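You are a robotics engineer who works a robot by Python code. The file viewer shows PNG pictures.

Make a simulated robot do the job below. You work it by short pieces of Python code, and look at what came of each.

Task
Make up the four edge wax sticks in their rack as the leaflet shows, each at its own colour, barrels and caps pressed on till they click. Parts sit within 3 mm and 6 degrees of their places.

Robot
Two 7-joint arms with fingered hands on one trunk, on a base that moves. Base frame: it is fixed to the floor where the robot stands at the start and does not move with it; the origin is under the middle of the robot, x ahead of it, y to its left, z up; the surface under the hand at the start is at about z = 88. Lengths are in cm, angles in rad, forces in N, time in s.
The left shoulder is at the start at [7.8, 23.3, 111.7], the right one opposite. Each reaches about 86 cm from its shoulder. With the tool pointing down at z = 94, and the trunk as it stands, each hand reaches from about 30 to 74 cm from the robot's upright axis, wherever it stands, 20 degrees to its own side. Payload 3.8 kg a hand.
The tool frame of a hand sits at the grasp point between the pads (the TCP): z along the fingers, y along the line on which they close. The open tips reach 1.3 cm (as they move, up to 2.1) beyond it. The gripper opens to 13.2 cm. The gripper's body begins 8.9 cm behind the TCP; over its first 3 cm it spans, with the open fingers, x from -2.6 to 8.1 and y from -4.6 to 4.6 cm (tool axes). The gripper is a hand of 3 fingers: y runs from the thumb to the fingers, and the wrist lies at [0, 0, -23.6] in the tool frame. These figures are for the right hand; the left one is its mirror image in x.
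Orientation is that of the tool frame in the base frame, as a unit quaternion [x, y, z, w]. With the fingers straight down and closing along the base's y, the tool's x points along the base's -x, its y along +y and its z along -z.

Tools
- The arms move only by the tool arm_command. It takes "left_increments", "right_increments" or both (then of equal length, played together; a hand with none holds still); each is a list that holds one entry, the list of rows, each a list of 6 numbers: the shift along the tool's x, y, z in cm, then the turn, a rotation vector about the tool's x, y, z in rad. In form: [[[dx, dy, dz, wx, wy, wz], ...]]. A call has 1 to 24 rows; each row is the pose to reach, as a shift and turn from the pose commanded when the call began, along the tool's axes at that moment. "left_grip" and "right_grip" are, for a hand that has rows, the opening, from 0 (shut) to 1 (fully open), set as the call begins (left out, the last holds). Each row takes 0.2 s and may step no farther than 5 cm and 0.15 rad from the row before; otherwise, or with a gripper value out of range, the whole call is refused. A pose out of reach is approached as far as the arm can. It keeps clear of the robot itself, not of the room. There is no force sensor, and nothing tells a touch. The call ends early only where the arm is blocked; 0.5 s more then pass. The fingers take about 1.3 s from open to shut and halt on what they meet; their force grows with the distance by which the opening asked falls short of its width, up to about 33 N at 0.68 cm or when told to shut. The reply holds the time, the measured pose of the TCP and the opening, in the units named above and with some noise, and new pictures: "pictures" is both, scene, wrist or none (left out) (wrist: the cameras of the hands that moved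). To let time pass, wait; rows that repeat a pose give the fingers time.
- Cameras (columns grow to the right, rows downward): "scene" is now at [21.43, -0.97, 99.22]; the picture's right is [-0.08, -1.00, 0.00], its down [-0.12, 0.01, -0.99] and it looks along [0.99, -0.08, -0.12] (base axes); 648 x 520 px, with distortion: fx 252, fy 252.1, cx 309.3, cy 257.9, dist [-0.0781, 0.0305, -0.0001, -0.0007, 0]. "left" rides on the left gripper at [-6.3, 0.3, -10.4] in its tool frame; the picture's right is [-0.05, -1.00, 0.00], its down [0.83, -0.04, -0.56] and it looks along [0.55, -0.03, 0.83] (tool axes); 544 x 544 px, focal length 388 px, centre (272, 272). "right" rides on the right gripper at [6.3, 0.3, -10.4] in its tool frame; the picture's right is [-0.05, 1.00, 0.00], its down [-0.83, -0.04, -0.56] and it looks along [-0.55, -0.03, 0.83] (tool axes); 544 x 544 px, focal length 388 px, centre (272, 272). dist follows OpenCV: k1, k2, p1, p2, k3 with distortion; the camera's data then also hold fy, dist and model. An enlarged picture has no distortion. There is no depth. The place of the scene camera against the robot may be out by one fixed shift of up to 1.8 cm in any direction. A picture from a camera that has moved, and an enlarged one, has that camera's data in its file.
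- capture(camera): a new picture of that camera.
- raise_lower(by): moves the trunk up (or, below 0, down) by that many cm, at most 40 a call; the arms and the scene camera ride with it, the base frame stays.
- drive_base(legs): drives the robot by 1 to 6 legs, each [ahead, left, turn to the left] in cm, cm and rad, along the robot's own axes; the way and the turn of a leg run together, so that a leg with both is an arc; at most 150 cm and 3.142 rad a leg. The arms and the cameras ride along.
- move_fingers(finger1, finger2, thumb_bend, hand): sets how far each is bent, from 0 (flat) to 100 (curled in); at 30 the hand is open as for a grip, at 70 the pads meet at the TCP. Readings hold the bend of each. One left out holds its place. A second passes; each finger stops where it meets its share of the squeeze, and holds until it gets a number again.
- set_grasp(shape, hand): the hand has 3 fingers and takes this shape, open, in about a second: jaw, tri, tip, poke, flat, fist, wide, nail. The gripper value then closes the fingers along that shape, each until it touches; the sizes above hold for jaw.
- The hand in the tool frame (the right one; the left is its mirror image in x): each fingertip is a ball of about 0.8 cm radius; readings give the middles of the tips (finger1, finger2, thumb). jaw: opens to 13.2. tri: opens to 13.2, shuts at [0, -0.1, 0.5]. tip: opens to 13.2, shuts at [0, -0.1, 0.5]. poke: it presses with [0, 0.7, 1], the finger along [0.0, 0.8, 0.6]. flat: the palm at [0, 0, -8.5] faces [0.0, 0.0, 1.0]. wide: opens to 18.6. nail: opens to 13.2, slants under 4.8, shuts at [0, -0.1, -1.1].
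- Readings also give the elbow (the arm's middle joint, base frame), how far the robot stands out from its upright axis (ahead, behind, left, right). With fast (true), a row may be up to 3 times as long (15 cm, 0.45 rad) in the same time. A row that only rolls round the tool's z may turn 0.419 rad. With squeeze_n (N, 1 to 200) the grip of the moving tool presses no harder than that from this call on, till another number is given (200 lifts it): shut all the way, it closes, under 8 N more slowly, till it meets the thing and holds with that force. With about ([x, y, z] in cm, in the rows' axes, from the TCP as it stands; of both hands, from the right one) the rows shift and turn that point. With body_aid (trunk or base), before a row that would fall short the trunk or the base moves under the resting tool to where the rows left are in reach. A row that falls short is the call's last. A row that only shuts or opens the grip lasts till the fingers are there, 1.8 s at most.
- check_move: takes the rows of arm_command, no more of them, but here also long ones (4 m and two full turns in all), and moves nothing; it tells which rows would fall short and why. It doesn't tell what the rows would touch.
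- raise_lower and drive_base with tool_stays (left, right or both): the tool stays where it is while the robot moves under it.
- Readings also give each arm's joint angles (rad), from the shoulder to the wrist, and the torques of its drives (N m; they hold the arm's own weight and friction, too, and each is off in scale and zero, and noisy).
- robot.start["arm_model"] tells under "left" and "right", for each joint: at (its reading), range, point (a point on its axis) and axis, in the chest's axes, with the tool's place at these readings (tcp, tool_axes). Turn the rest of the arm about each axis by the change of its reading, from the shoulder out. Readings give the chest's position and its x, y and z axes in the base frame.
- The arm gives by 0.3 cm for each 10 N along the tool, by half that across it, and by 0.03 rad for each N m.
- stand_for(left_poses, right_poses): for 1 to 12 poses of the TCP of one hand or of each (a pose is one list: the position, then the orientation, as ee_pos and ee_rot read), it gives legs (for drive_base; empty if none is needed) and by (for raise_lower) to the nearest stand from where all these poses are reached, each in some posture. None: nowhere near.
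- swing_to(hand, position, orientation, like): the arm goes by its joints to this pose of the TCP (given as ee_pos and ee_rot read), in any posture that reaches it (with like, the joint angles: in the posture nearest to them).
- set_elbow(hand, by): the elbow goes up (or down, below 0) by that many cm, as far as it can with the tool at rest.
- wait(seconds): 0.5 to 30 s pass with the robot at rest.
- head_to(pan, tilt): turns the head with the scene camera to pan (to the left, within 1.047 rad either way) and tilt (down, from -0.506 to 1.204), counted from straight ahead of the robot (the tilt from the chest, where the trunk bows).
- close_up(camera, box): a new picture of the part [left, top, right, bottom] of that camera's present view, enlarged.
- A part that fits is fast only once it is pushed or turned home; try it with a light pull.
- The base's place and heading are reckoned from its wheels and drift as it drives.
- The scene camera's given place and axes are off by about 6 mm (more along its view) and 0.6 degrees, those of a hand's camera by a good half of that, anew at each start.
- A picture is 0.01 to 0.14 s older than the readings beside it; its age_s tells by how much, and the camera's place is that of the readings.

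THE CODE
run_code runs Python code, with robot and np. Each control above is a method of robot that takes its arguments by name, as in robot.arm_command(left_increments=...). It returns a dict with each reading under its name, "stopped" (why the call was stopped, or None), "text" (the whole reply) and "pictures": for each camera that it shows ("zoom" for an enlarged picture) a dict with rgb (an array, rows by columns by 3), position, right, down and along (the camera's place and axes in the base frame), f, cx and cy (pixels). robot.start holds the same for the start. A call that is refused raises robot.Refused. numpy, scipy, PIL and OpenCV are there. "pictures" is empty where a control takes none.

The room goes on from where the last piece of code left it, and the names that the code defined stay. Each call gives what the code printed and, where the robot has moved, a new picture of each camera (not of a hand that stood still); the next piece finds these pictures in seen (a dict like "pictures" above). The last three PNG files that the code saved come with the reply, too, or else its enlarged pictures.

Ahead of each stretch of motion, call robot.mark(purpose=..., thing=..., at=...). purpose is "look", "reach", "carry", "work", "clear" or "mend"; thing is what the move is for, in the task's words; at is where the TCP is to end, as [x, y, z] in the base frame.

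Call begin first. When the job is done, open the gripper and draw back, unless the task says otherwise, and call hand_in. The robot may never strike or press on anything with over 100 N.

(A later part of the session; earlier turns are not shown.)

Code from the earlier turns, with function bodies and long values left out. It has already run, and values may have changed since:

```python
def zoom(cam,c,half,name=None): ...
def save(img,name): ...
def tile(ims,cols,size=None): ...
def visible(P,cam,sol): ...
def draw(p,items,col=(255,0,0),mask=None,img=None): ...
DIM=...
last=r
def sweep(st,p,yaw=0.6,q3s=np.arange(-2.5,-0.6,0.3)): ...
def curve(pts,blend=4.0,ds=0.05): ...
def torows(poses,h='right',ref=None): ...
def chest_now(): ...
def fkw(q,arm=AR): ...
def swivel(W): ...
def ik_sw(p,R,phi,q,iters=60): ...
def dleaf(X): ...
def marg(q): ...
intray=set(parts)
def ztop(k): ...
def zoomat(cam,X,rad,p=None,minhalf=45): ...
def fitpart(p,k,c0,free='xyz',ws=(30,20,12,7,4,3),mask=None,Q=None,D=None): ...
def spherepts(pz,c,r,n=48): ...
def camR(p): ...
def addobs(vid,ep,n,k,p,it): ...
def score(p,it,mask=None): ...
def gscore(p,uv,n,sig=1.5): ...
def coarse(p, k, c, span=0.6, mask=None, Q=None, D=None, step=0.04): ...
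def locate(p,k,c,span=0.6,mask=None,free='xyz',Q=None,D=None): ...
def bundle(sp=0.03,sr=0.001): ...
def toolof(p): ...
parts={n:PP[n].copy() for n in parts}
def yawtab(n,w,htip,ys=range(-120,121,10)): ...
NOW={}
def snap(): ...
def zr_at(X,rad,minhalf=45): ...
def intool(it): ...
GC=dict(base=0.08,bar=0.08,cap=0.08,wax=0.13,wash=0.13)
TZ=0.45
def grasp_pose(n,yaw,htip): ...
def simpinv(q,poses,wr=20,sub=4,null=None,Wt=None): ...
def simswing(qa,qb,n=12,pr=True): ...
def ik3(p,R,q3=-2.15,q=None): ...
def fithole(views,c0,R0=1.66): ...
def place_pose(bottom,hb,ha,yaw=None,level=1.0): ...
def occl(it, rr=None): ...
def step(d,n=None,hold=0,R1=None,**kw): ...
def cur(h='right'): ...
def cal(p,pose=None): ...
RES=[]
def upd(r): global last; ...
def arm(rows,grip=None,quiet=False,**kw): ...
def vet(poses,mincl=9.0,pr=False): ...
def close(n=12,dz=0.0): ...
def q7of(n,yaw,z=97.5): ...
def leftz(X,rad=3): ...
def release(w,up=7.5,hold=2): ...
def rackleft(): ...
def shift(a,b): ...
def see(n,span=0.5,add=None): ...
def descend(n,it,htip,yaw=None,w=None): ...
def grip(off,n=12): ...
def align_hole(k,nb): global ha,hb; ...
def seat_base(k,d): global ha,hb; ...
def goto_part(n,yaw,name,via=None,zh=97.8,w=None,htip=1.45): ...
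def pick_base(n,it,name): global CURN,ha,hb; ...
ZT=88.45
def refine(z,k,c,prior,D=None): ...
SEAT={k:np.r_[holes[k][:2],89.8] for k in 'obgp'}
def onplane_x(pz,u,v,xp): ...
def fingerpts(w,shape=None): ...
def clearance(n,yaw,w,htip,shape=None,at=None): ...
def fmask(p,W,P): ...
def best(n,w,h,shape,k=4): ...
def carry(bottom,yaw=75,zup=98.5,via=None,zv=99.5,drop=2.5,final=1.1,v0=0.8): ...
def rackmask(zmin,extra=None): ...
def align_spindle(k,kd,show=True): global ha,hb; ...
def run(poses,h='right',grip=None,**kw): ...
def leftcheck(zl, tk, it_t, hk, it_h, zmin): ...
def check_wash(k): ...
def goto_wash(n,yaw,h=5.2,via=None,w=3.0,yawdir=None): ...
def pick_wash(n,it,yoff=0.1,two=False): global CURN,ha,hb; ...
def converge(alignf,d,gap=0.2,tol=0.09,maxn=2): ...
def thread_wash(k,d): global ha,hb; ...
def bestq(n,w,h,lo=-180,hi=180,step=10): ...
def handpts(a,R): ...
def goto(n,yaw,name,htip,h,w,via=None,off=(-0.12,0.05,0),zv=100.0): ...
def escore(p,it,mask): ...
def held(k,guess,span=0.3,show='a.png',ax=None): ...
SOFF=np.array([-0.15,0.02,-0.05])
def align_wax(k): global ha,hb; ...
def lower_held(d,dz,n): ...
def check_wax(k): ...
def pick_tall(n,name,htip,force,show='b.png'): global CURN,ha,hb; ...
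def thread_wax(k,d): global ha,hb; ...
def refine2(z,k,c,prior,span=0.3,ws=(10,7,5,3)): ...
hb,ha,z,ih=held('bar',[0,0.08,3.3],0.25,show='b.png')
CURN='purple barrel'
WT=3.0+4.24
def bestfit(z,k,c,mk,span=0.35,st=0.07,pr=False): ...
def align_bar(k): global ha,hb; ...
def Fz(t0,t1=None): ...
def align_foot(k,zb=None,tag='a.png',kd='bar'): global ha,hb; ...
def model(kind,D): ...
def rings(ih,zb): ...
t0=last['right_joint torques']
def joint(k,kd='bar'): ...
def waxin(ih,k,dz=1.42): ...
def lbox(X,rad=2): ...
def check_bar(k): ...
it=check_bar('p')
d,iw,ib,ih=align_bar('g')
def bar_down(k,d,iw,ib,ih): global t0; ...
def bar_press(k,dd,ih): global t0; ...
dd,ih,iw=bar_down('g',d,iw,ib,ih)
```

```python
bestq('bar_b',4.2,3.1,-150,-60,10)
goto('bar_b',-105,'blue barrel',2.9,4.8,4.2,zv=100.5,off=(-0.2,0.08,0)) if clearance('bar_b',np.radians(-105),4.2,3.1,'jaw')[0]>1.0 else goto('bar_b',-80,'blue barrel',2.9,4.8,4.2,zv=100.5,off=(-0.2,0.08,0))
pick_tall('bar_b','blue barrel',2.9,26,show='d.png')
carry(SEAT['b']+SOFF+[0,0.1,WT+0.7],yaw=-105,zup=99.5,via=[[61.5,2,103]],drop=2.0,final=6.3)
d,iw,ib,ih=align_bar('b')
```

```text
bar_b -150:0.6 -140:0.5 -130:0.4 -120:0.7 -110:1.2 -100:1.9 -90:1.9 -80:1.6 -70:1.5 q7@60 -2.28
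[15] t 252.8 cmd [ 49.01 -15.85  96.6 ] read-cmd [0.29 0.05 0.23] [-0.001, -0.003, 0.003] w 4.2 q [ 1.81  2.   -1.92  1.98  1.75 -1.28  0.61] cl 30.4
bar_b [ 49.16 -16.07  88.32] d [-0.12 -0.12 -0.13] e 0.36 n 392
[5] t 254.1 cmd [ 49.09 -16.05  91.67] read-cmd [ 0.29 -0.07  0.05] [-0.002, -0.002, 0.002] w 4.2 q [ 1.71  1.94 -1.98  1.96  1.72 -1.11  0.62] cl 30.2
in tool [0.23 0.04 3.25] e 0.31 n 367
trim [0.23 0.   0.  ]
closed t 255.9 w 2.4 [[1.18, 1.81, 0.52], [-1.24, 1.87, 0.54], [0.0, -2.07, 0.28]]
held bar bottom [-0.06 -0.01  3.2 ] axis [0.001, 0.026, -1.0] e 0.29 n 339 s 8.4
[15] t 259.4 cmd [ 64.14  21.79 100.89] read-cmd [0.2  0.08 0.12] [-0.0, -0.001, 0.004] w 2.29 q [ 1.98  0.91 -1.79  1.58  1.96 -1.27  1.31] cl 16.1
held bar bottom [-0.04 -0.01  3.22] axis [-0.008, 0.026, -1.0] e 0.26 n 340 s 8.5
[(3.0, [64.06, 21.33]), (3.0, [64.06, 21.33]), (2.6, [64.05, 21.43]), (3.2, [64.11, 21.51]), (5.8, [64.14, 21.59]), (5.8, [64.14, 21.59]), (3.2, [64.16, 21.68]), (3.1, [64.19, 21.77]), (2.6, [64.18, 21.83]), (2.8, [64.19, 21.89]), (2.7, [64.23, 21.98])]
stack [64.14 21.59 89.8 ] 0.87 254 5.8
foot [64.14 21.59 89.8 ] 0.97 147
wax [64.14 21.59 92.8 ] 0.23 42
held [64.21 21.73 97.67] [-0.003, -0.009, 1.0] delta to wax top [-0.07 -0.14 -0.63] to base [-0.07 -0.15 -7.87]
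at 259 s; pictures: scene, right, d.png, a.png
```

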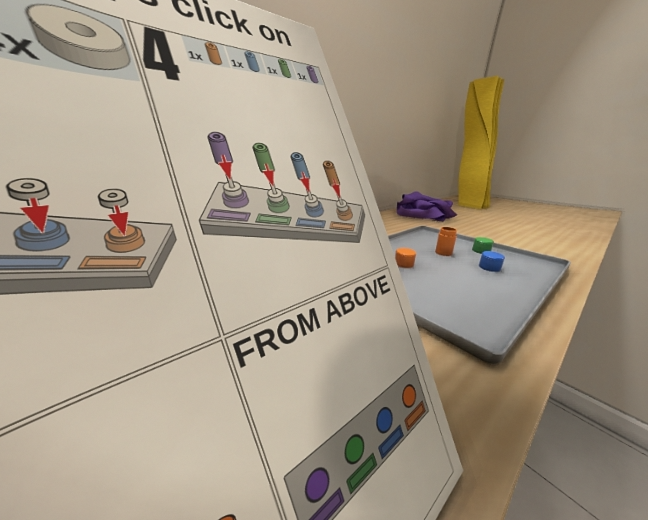

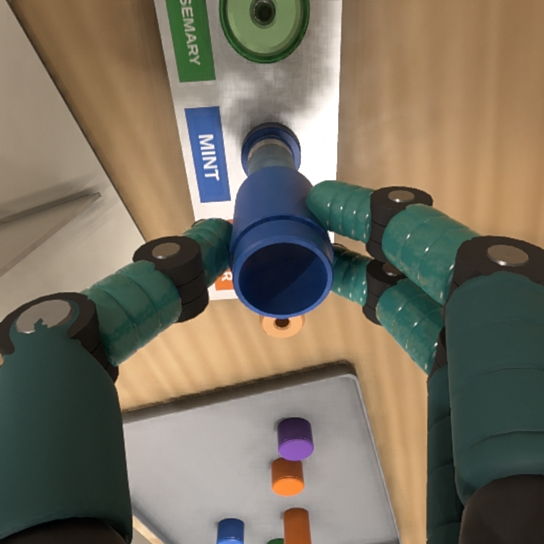

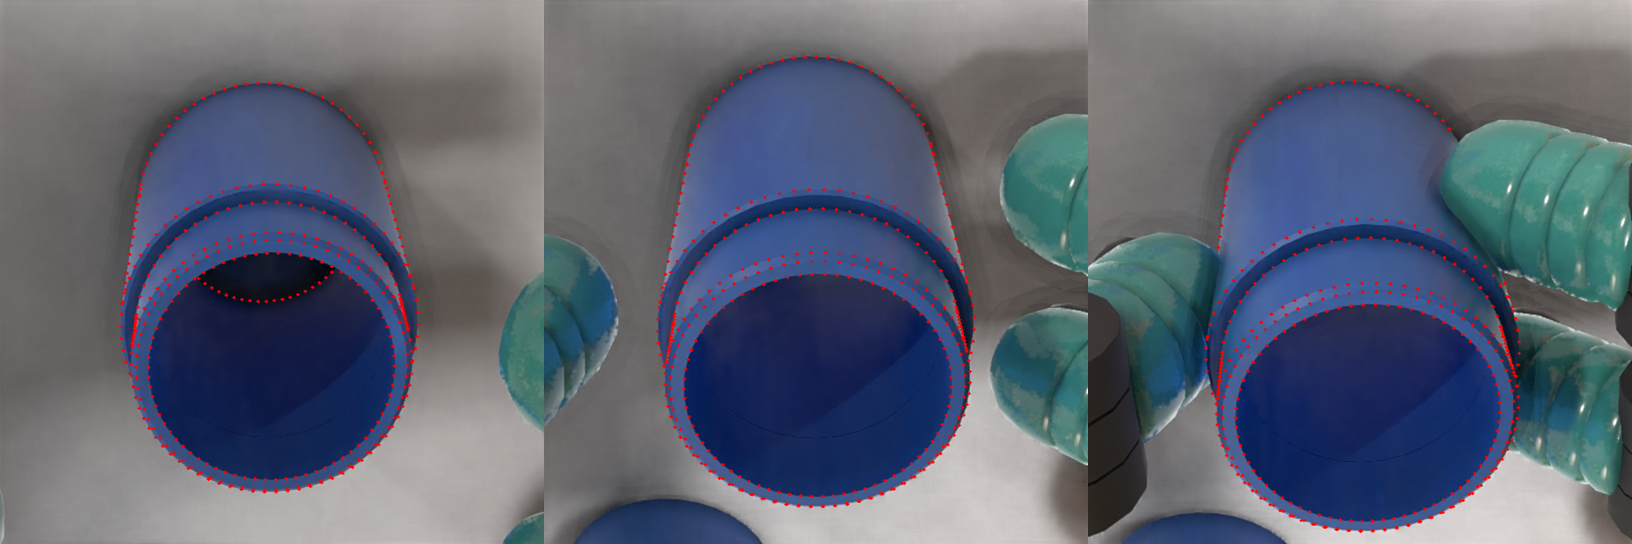

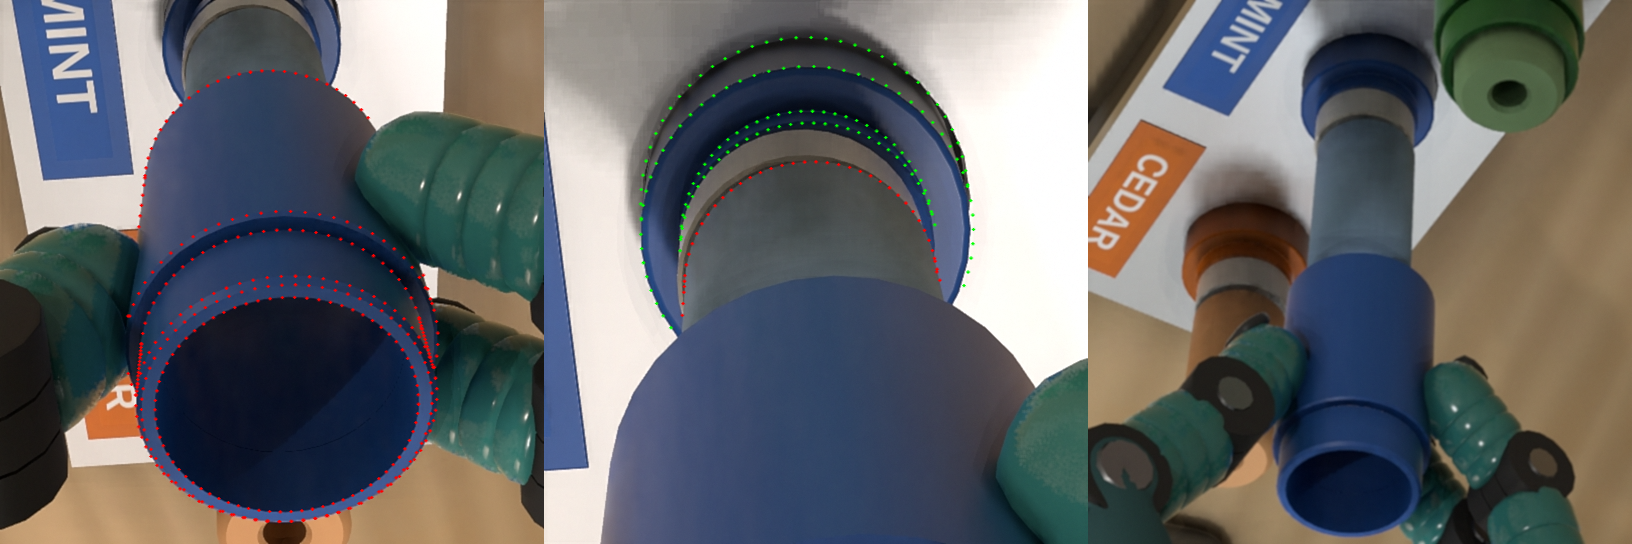

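```python
dd,ih,iw=bar_down('b',d,iw,ib,ih)
assert np.linalg.norm((iw[1]-ih[1])[:2]-dd[:2])<0.16
bar_press('b',dd,ih)
```

```text
[6] t 261.1 cmd [64.08 21.67 99.26] read-cmd [ 0.23 -0.05 -0.06] [0.003, 0.002, 0.003] w 2.29 q [ 1.95  0.91 -1.8   1.59  1.93 -1.25  1.31] cl 15.0
held bar bottom [-0.03 -0.    3.22] axis [-0.009, 0.026, -1.0] e 0.31 n 337 s 8.4
[4] t 262.2 cmd [64.08 21.67 96.42] read-cmd [ 0.17 -0.08 -0.02] [0.002, 0.005, 0.003] w 2.29 q [ 1.9   0.89 -1.81  1.59  1.89 -1.2   1.33] cl 13.3
F -1.0
held bar bottom [-0.03 -0.    3.21] axis [-0.008, 0.025, -1.0] e 0.35 n 343 s 8.1
foot [64.16 21.81 89.8 ] 1.01 115 5.3 held [64.14 21.59 93.2 ] [-0.0, -0.0, 1.0] delta [ 0.02  0.21 -1.76]
wax inside [64.12 21.71 92.83] 0.27 174
to shoulder [ 0.02  0.2  -1.82] wax - barrel [-0.02  0.12 -0.37]
[5] t 263.6 cmd [64.1  21.88 94.74] read-cmd [ 0.13 -0.02  0.  ] [0.003, 0.003, 0.003] w 2.29 q [ 1.88  0.87 -1.81  1.58  1.87 -1.18  1.34] cl 12.3
held bar bottom [0.06 0.02 2.98] axis [-0.044, 0.017, -0.999] e 0.95 n 255 s 3.2
wax inside [64.16 21.69 92.85] 0.29 196
barrel bottom - wax bottom [ 0.05  0.19 -1.09]
[6] t 265.0 cmd [64.1  21.88 93.72] read-cmd [0.23 0.02 0.67] [0.003, -0.003, 0.003] w 2.41 q [ 1.89  0.86 -1.84  1.58  1.88 -1.16  1.34] cl 12.2
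F 13.5
held bar bottom [-0.1  -0.01  3.06] axis [0.01, 0.025, -1.0] e 0.32 n 287 s 6.3
wax inside [64.17 21.77 92.14] 0.35 196
barrel bottom - wax bottom [-0.03 -0.03 -1.48]
[3] t 266.1 cmd [64.1  21.88 94.67] read-cmd [ 0.15 -0.12  0.07] [-0.001, 0.0, 0.003] w 2.41 q [ 1.89  0.87 -1.84  1.59  1.88 -1.17  1.34] cl 12.4
F 0.4
held bar bottom [-0.07 -0.01  3.16] axis [0.002, 0.024, -1.0] e 0.33 n 280 s 6.3
wax inside [64.16 21.76 92.98] 0.3 198
barrel bottom - wax bottom [-0.01  0.01 -1.47]
[2] t 266.6 cmd [64.1  21.88 94.31] read-cmd [ 0.17 -0.04  0.22] [-0.001, 0.001, 0.003] w 2.41 q [ 1.89  0.86 -1.84  1.59  1.88 -1.16  1.34] cl 12.3
F 3.3
[6] t 269.1 cmd [64.1  21.88 99.31] read-cmd [0.19 0.08 0.03] [-0.002, 0.002, 0.003] w 4.21 q [ 1.95  0.9  -1.79  1.58  1.93 -1.26  1.32] cl 14.9
barrel on b [64.02 21.62 91.38] 0.28 298
at 269 s; pictures: scene, right, a.png, c.png, b.png
```

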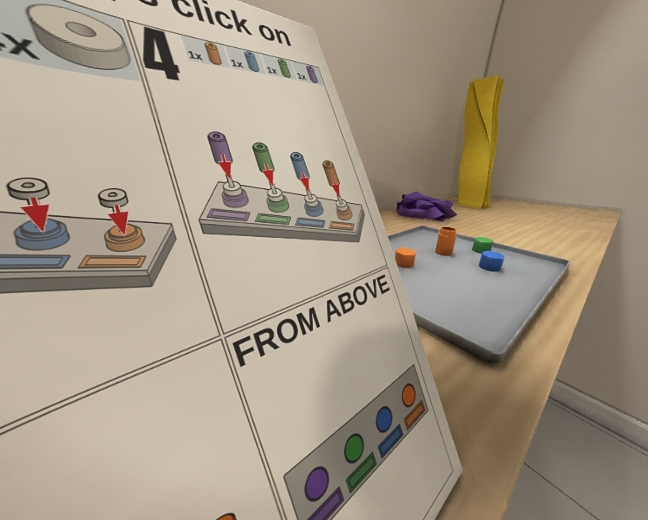

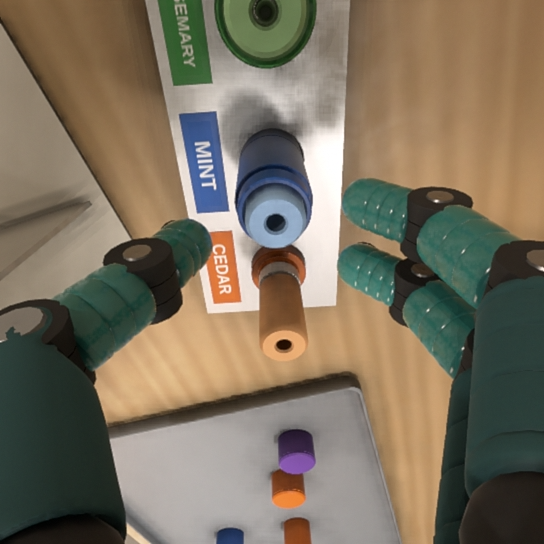

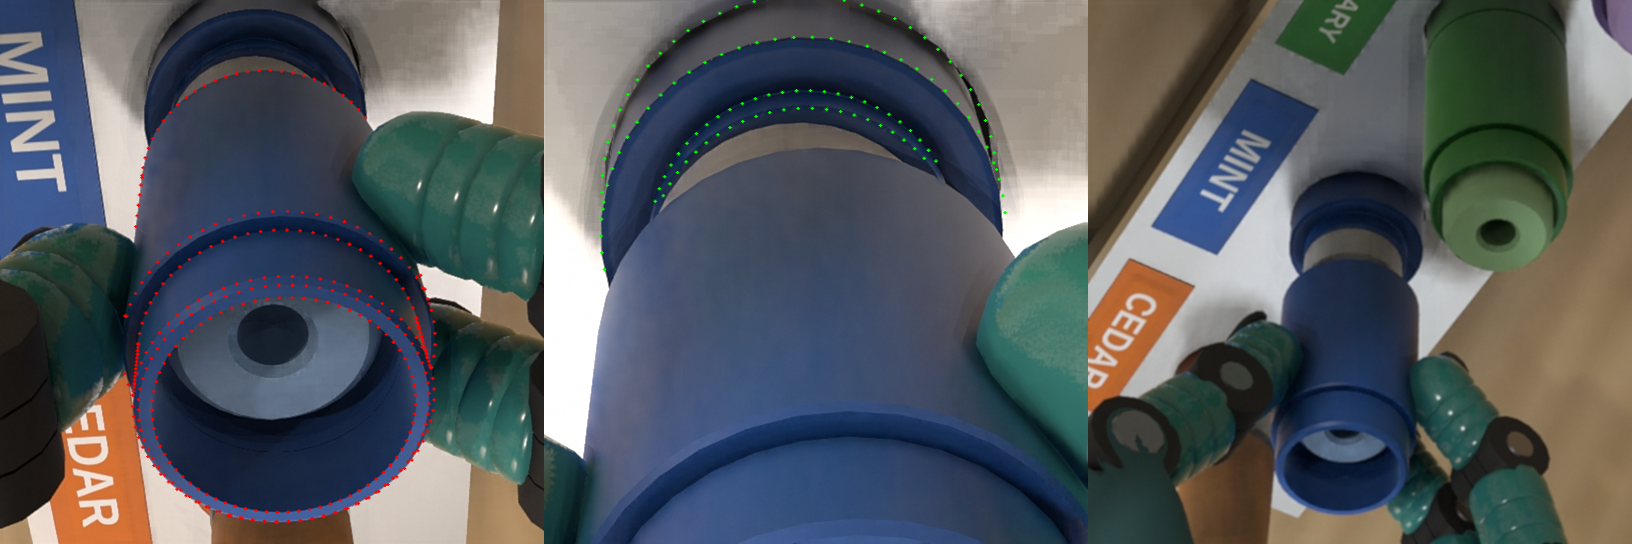

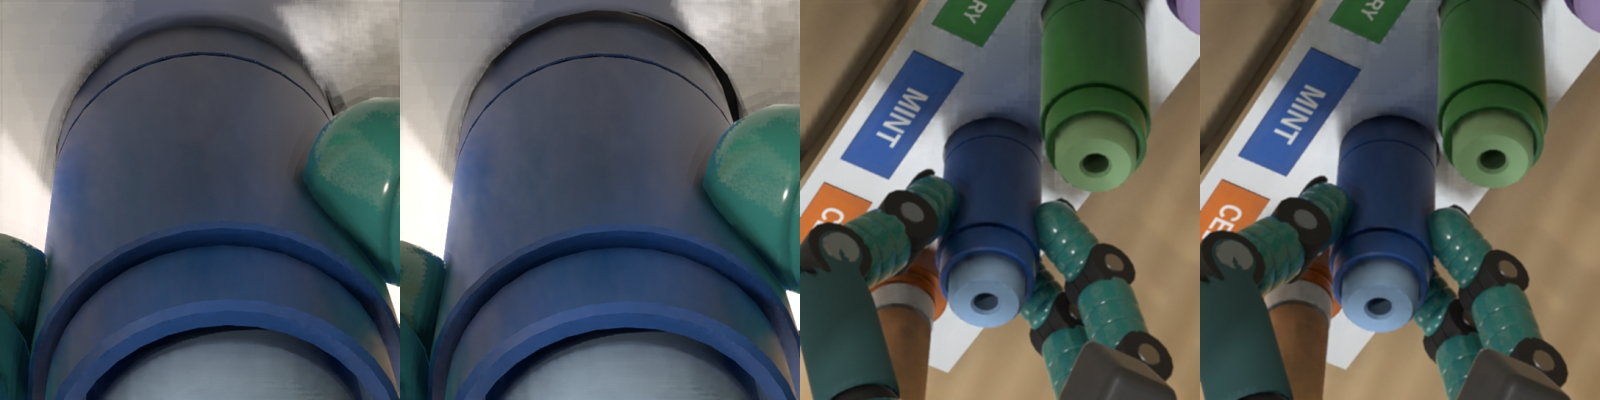

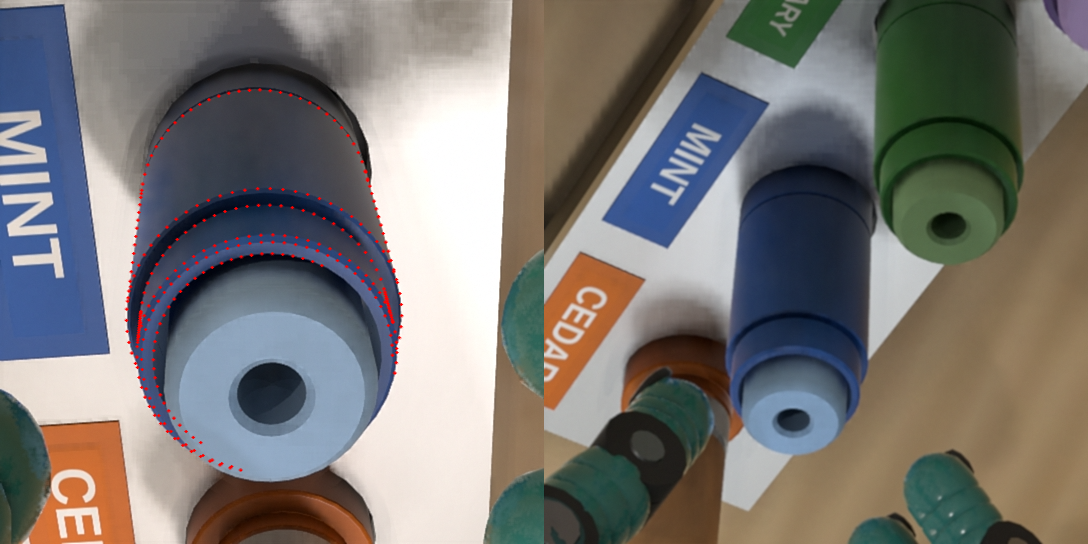

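```python
import inspect
print(cur()); print(parts); print(intray)
```

```text
(array([64.1 , 21.88, 99.31]), array([[ 0.26,  0.97,  0.02],
       [ 0.97, -0.26, -0.01],
       [-0.01,  0.03, -1.  ]]))
{'base_b': array([ 42.73, -30.16]), 'wax_g': array([ 40.05, -23.44]), 'bar_g': array([ 41.83, -14.5 ]), 'base_o': array([42.17, -6.1 ]), 'wax_p': array([44.6 ,  0.35]), 'cap_b': array([ 45.04, -21.94]), 'base_p': array([ 47.74, -11.09]), 'cap_g': array([ 49.03, -29.57]), 'bar_b': array([ 49.29, -15.95]), 'wash1': array([53.25, -4.55]), 'wash2': array([ 54.52, -27.6 ]), 'bar_o': array([ 53.42, -22.29]), 'cap_o': array([ 55.48, -11.47]), 'cap_p': array([58.07, -5.32]), 'wash3': array([ 60.04, -11.27]), 'wash4': array([60.81, -0.81]), 'base_g': array([ 58.59, -25.23]), 'bar_p': array([ 60.32, -17.28]), 'wax_o': array([ 61.69, -32.07]), 'wax_b': array([ 62.91, -24.18])}
{'cap_b', 'cap_g', 'cap_p', 'cap_o', 'bar_o'}
at 269 s; pictures: none, as the robot has not moved
```

```python
goto('bar_o',-105,'orange barrel',2.9,4.8,4.2,zv=100.5,off=(-0.2,0.08,0))
pick_tall('bar_o','orange barrel',2.9,26,show='d.png')
```

```text
[14] t 272.5 cmd [ 53.14 -22.19  96.6 ] read-cmd [ 0.26 -0.15  0.07] [-0.001, 0.003, 0.006] w 4.21 q [ 1.74  1.89 -1.91  1.65  1.86 -1.26  0.36] cl 30.7
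bar_o [ 53.36 -22.19  88.45] d [-0.06  0.09 -0.  ] e 0.31 n 399
[5] t 273.9 cmd [ 53.28 -22.17  91.8 ] read-cmd [ 0.35 -0.17  0.09] [-0.0, 0.003, 0.005] w 4.21 q [ 1.64  1.83 -1.95  1.63  1.87 -1.12  0.36] cl 30.7
in tool [ 0.01 -0.03  3.41] e 0.35 n 366
closed t 275.2 w 2.47 [[1.24, 1.81, 0.49], [-1.24, 1.79, 0.52], [-0.07, -2.16, 0.26]]
held bar bottom [ 0.01 -0.03  3.36] axis [0.001, 0.011, -1.0] e 0.28 n 346 s 9.1
at 275 s; pictures: scene, right, d.png
```

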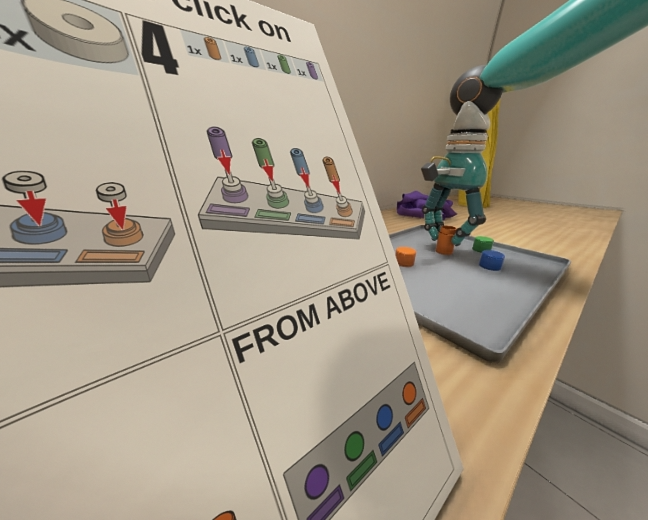

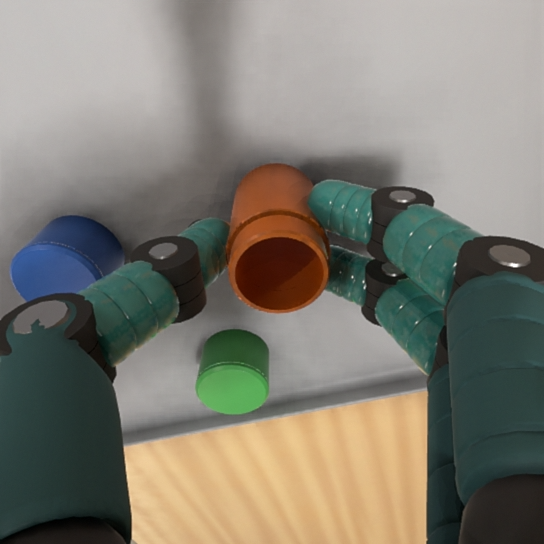

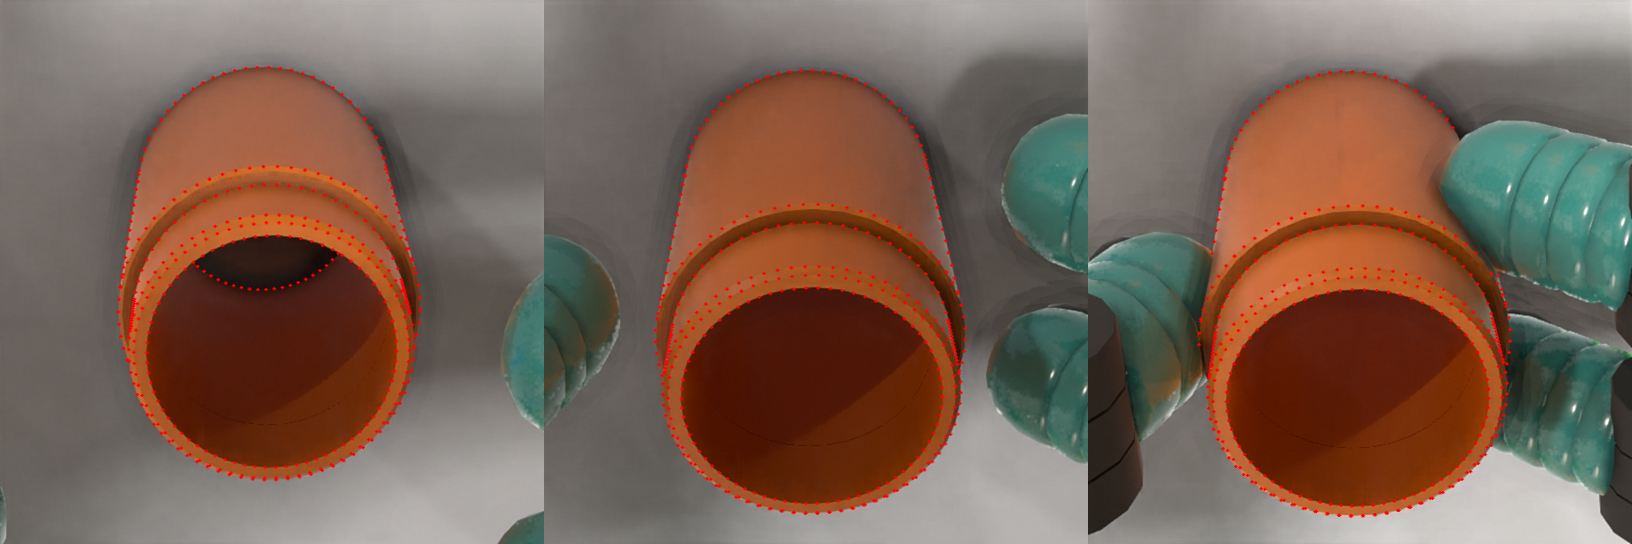

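```python
carry(SEAT['o']+SOFF+[0,0.07,WT+0.7],yaw=-105,zup=99.5,via=[[61.5,0,103]],drop=2.0,final=6.3)
d,iw,ib,ih=align_bar('o')
```

```text
[15] t 278.7 cmd [ 62.62  15.47 101.05] read-cmd [ 0.31 -0.03  0.08] [0.001, 0.0, 0.004] w 2.41 q [ 1.97  1.1  -1.8   1.71  1.93 -1.28  1.24] cl 15.9
held bar bottom [ 0.03 -0.01  3.33] axis [-0.004, 0.026, -1.0] e 0.35 n 346 s 8.5
[(1.4, [62.4, 15.14]), (2.1, [62.39, 15.18]), (2.4, [62.43, 15.28]), (1.9, [62.44, 15.32]), (3.1, [62.44, 15.41]), (3.0, [62.45, 15.42]), (4.6, [62.5, 15.57]), (4.3, [62.51, 15.61]), (4.4, [62.51, 15.65]), (4.8, [62.53, 15.7]), (2.7, [62.57, 15.79])]
stack [62.53 15.7  89.8 ] 0.77 242 4.8
foot [62.51 15.66 89.8 ] 0.93 138
wax [62.51 15.61 92.8 ] 0.22 48
held [62.65 15.5  97.72] [0.013, -0.008, 1.0] delta to wax top [-0.14  0.11 -0.68] to base [-0.14  0.16 -7.92]
at 279 s; pictures: scene, right, a.png
```

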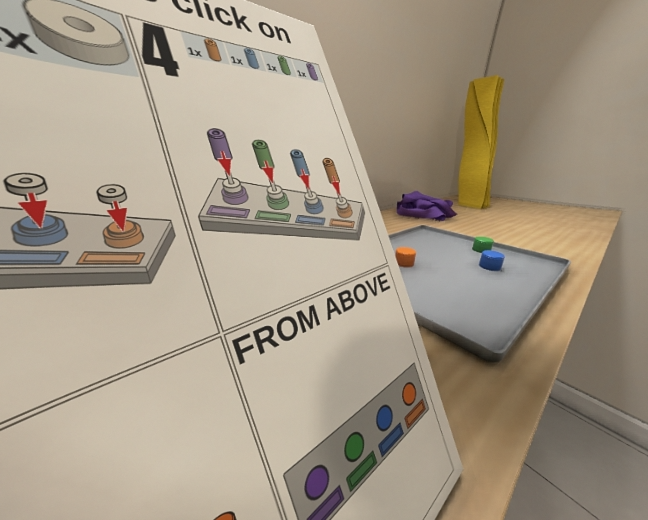

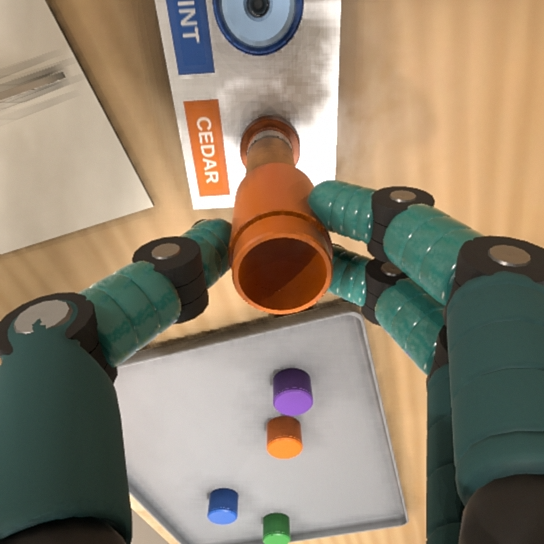

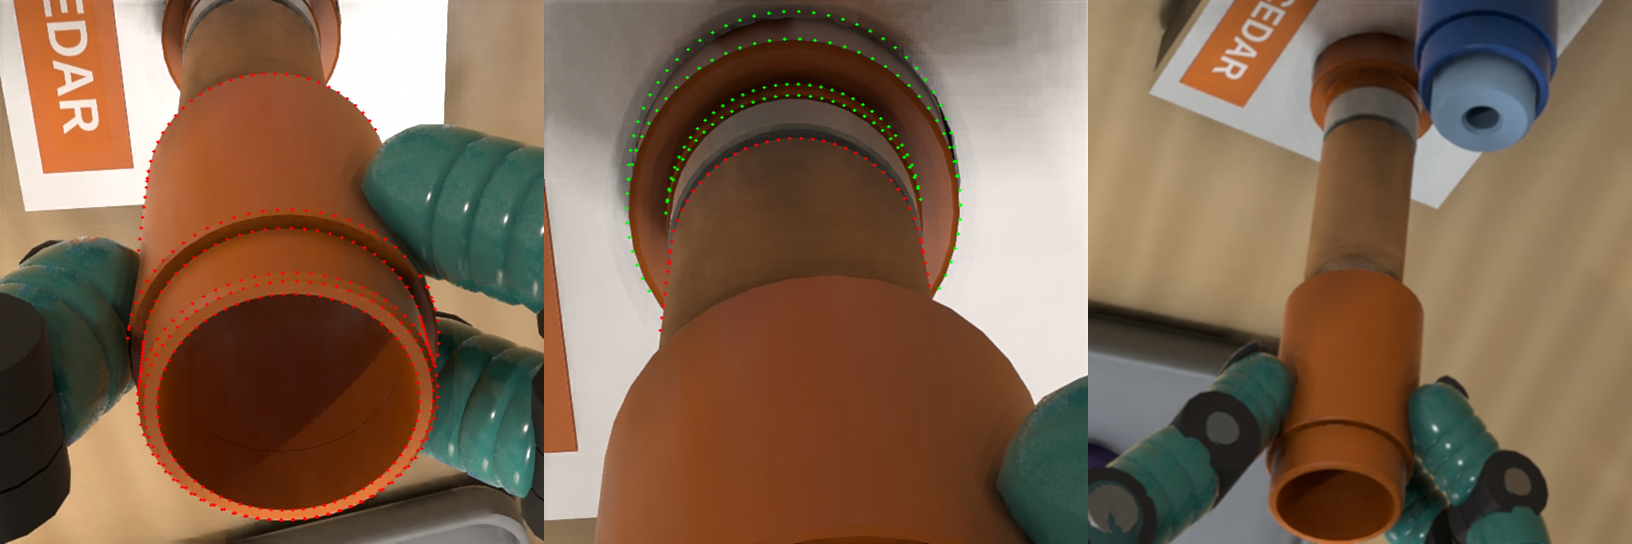

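```python
dd,ih,iw=bar_down('o',d,iw,ib,ih)
```

```text
[6] t 280.2 cmd [62.43 15.63 99.37] read-cmd [ 0.12 -0.05  0.02] [-0.0, 0.004, 0.006] w 2.41 q [ 1.98  1.09 -1.84  1.74  1.91 -1.23  1.27] cl 14.4
held bar bottom [ 0.04 -0.01  3.34] axis [-0.007, 0.023, -1.0] e 0.28 n 347 s 8.6
[4] t 281.4 cmd [62.43 15.63 96.54] read-cmd [ 0.21 -0.03  0.04] [-0.0, 0.002, 0.005] w 2.41 q [ 1.93  1.07 -1.85  1.75  1.86 -1.18  1.29] cl 12.7
F 0.4
held bar bottom [ 0.05 -0.01  3.34] axis [-0.008, 0.023, -1.0] e 0.32 n 346 s 8.9
foot [62.6  15.57 89.8 ] 1.03 78 5.3 held [62.51 15.65 93.2 ] [-0.003, -0.003, 1.0] delta [ 0.09 -0.08 -1.76]
wax inside [62.59 15.53 92.85] 0.28 179
to shoulder [ 0.09 -0.08 -1.81] wax - barrel [ 0.08 -0.12 -0.36]
at 281 s; pictures: scene, right, a.png
```

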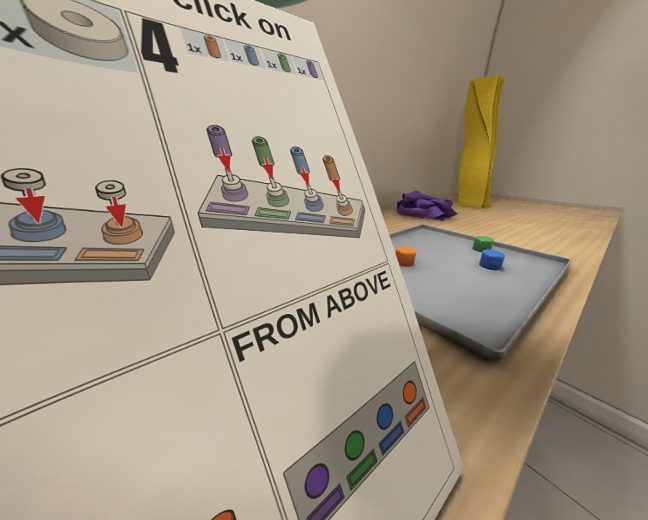

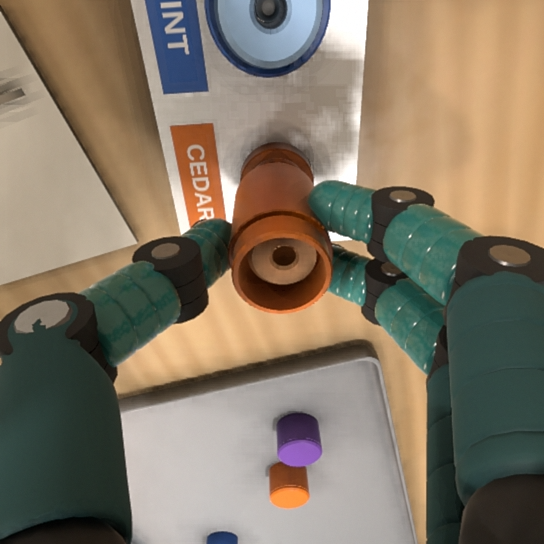

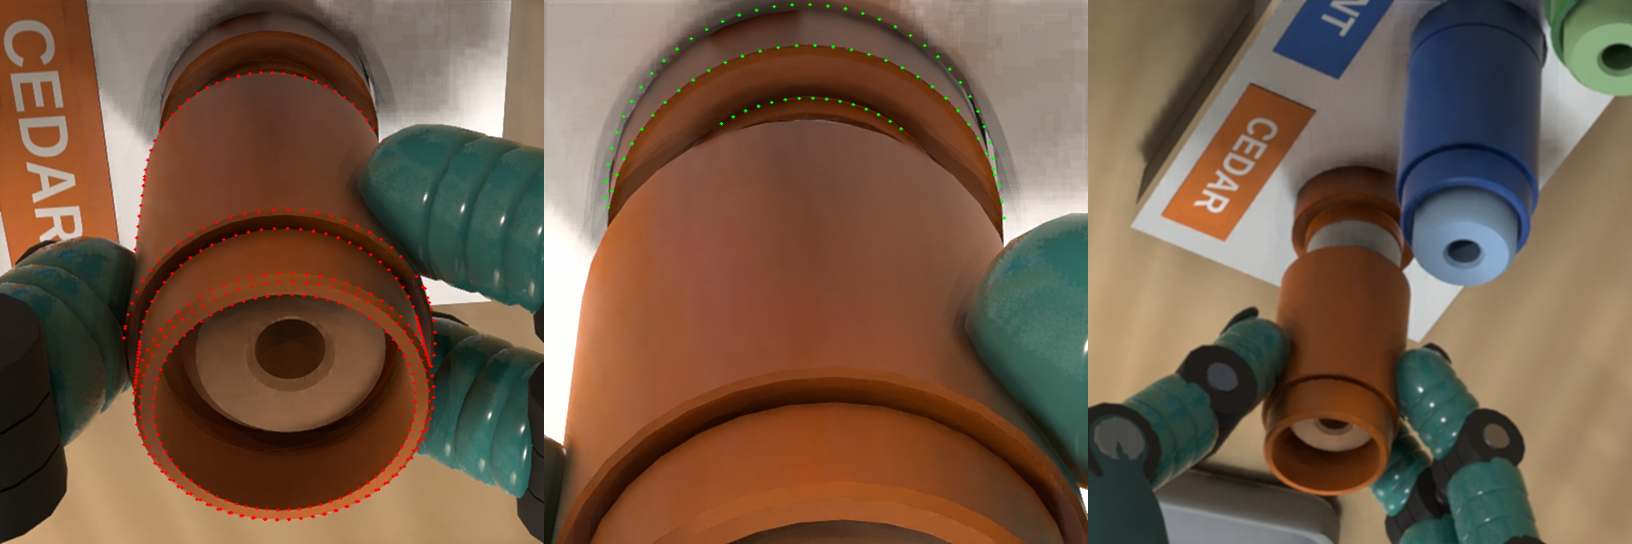

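```python
bar_press('o',dd,ih)
```

```text
[5] t 282.6 cmd [62.54 15.56 94.89] read-cmd [ 0.17  0.   -0.07] [0.004, -0.002, 0.005] w 2.41 q [ 1.9   1.06 -1.86  1.74  1.84 -1.15  1.3 ] cl 11.9
held bar bottom [ 0.05 -0.01  3.33] axis [-0.007, 0.024, -1.0] e 0.40 n 304 s 6.8
wax inside [62.61 15.52 92.88] 0.21 198
barrel bottom - wax bottom [-0.01  0.04 -1.32]
[6] t 284.1 cmd [62.54 15.56 94.09] read-cmd [0.15 0.07 0.52] [-0.002, -0.001, 0.005] w 2.41 q [ 1.89  1.05 -1.86  1.74  1.83 -1.15  1.3 ] cl 11.8
F 10.9
held bar bottom [ 0.02 -0.02  3.24] axis [-0.0, 0.026, -1.0] e 0.36 n 294 s 6.6
wax inside [62.61 15.54 92.3 ] 0.24 195
barrel bottom - wax bottom [-0.02  0.   -1.45]
[3] t 285.1 cmd [62.54 15.56 95.04] read-cmd [ 0.21 -0.02  0.09] [-0.003, 0.001, 0.005] w 2.37 q [ 1.9   1.06 -1.85  1.74  1.84 -1.17  1.3 ] cl 12.1
F -0.3
held bar bottom [ 0.06 -0.02  3.33] axis [-0.012, 0.02, -1.0] e 0.38 n 293 s 6.7
wax inside [62.57 15.5  93.13] 0.25 192
barrel bottom - wax bottom [ 0.03  0.07 -1.43]
[2] t 285.8 cmd [62.54 15.56 94.68] read-cmd [ 0.25 -0.01  0.04] [-0.003, 0.0, 0.006] w 2.37 q [ 1.89  1.06 -1.85  1.74  1.83 -1.16  1.3 ] cl 11.9
F 0.7
[6] t 288.2 cmd [62.54 15.56 99.68] read-cmd [ 0.2  -0.06  0.14] [-0.003, 0.002, 0.004] w 4.27 q [ 1.96  1.08 -1.82  1.72  1.9  -1.25  1.26] cl 14.7
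barrel on o [62.56 15.55 91.3 ] 0.29 307
at 288 s; pictures: scene, right, c.png, b.png
```

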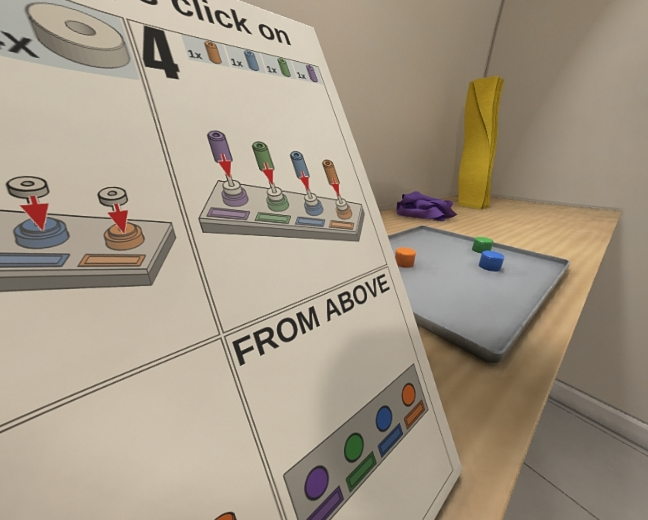

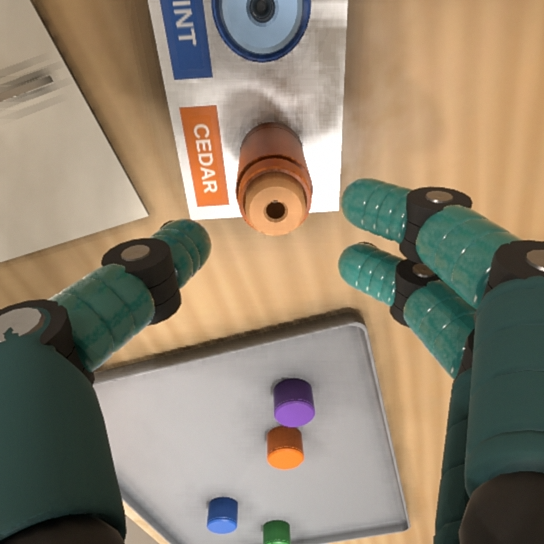

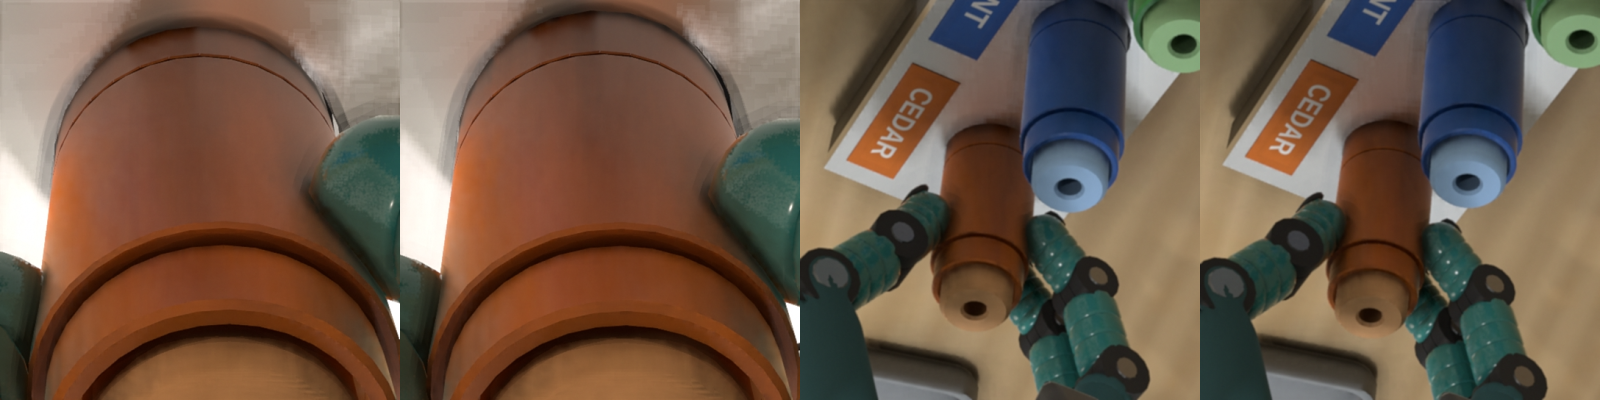

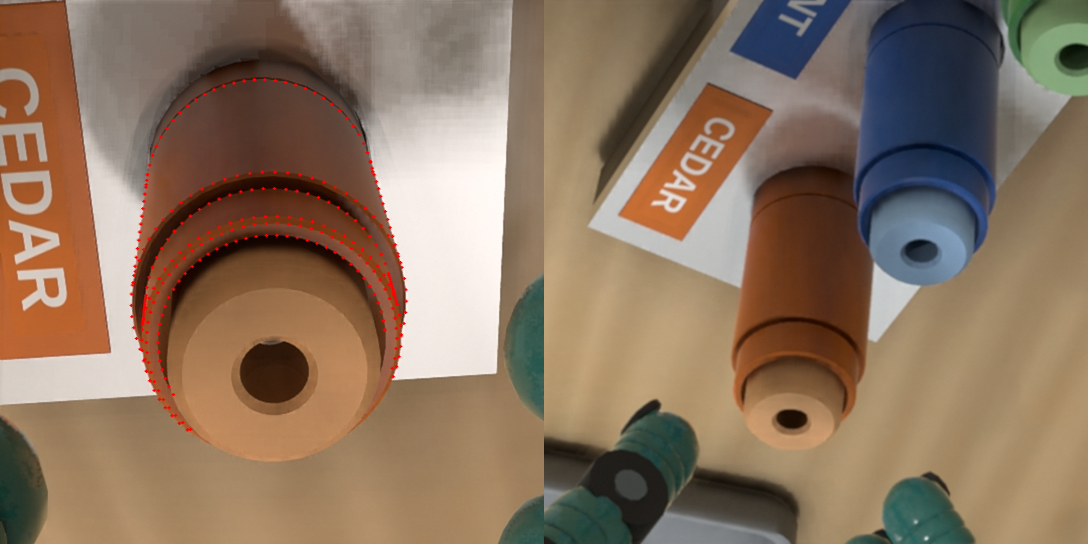

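```python
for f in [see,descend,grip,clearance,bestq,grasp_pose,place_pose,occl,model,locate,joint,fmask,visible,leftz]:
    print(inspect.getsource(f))
print(DIM,TZ)
for n in ['cap_p','cap_g','cap_b','cap_o']:
    print(n,[ (y,round(clearance(n,np.radians(y),4.4,1.5,'jaw'),2)) for y in (-135,-120,-105,-90,-75)])
```

```text
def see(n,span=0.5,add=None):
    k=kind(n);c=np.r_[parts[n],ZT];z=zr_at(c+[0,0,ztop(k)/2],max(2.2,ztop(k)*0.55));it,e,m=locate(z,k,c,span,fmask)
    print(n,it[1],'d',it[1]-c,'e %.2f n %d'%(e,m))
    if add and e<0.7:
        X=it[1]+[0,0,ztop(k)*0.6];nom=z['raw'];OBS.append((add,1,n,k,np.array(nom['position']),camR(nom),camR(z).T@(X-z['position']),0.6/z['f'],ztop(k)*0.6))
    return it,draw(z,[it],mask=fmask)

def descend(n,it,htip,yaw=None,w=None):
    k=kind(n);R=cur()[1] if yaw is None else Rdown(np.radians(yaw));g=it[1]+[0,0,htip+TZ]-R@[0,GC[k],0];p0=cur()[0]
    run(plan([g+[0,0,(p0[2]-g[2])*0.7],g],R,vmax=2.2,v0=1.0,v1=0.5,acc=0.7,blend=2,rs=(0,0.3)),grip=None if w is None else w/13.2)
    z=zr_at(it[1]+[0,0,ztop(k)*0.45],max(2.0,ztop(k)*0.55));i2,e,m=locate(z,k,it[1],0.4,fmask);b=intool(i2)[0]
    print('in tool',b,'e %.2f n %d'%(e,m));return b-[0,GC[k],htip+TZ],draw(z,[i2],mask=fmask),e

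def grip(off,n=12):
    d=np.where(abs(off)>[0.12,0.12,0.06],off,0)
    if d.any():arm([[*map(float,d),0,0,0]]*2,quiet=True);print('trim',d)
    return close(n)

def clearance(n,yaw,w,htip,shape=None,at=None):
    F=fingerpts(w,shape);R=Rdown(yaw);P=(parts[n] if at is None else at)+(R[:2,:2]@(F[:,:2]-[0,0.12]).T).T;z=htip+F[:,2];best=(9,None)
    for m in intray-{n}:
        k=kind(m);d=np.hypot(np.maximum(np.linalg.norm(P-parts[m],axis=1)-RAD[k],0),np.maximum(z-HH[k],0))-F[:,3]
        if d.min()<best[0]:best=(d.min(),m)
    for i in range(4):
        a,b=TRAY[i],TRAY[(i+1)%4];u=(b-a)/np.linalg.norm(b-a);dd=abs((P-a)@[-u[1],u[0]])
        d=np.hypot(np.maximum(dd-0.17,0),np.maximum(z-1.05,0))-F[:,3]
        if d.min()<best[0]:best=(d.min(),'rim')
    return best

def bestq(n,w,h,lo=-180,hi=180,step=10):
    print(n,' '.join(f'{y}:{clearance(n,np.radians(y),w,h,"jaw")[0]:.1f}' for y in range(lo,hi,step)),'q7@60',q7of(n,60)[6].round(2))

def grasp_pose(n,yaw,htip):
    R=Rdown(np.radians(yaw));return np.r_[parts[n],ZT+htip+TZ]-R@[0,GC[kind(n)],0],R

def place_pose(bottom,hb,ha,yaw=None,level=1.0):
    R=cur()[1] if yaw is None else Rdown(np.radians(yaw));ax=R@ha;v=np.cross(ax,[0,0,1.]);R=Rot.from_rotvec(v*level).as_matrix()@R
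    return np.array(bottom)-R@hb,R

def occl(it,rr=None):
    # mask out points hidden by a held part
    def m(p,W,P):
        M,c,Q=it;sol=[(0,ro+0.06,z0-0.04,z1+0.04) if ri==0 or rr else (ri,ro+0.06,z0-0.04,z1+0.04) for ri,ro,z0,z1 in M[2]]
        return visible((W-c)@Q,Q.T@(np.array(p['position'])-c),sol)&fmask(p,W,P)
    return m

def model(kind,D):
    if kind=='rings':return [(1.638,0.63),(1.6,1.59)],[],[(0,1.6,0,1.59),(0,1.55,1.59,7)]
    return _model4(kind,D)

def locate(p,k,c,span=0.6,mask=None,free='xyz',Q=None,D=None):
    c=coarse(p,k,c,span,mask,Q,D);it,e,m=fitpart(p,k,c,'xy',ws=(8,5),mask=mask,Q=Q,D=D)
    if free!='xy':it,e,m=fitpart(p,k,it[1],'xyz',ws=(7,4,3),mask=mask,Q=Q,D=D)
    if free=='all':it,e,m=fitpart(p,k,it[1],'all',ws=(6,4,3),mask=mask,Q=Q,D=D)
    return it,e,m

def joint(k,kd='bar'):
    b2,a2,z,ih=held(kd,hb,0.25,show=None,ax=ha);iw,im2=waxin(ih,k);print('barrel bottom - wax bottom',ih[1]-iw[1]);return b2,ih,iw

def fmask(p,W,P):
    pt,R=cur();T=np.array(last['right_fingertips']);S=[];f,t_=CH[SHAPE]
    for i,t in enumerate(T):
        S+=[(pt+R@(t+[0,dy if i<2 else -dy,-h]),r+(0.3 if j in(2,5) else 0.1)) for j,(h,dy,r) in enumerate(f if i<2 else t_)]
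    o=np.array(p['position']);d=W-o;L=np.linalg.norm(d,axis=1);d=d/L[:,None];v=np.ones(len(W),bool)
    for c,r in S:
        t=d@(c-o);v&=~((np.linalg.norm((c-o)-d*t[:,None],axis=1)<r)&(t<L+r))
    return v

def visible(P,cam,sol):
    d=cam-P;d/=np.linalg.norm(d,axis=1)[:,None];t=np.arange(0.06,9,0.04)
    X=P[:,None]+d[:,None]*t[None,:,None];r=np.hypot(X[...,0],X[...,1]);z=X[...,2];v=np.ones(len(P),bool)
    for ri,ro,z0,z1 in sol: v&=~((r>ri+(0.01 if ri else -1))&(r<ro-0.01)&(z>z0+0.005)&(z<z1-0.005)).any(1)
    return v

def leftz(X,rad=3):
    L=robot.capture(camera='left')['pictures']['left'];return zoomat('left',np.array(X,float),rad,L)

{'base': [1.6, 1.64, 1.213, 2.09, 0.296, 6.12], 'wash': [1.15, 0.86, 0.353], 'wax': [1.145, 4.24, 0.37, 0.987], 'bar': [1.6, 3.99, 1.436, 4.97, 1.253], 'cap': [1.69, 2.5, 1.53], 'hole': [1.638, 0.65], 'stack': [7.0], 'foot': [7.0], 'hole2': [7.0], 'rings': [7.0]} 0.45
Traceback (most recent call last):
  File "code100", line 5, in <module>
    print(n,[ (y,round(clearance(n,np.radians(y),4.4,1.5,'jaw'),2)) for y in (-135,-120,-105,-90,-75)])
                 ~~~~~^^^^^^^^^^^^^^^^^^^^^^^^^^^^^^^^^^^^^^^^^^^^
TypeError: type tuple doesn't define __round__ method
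at 288 s; pictures: none, as the robot has not moved
```

```python
for n in ['cap_p','cap_g','cap_b','cap_o']:
    print(n,[ (y,round(clearance(n,np.radians(y),4.4,1.5,'jaw')[0],2)) for y in (-135,-120,-105,-90,-75)])
print(GC); print(model('cap',DIM['cap'])); print(model('bar',DIM['bar']))
ims=[]
for n in ['cap_p','cap_o']:
    c=np.r_[parts[n],ZT];z=zr_at(c+[0,0,1.2],3.0);ims.append(z['rgb'])
save(tile(ims,2),'a.png')
```

```text
cap_p [(-135, np.float64(2.49)), (-120, np.float64(2.25)), (-105, np.float64(2.14)), (-90, np.float64(2.26)), (-75, np.float64(2.14))]
cap_g [(-135, np.float64(0.58)), (-120, np.float64(1.01)), (-105, np.float64(1.64)), (-90, np.float64(2.34)), (-75, np.float64(2.38))]
cap_b [(-135, np.float64(1.48)), (-120, np.float64(1.87)), (-105, np.float64(2.73)), (-90, np.float64(3.82)), (-75, np.float64(4.23))]
cap_o [(-135, np.float64(3.72)), (-120, np.float64(4.04)), (-105, np.float64(3.24)), (-90, np.float64(2.46)), (-75, np.float64(1.48))]
{'base': 0.08, 'bar': 0.08, 'cap': 0.08, 'wax': 0.13, 'wash': 0.13}
([(1.69, 0.03), (1.69, 2.34), (1.53, 2.5)], [(1.69, 0.1, 2.3)], [(0, 1.69, 0, 2.34), (0, 1.53, 0, 2.5)])
([(1.6, 0.03), (1.6, 3.95), (1.436, 4.91), (1.381, 4.97), (1.253, 4.97), (1.253, 0.02), (1.436, 4.01)], [(1.6, 0.1, 3.89), (1.436, 4.04, 4.87)], [(1.253, 1.6, 0, 3.95), (1.253, 1.436, 3.95, 4.91), (1.253, 1.381, 4.91, 4.97)])
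at 288 s; pictures: a.png
```

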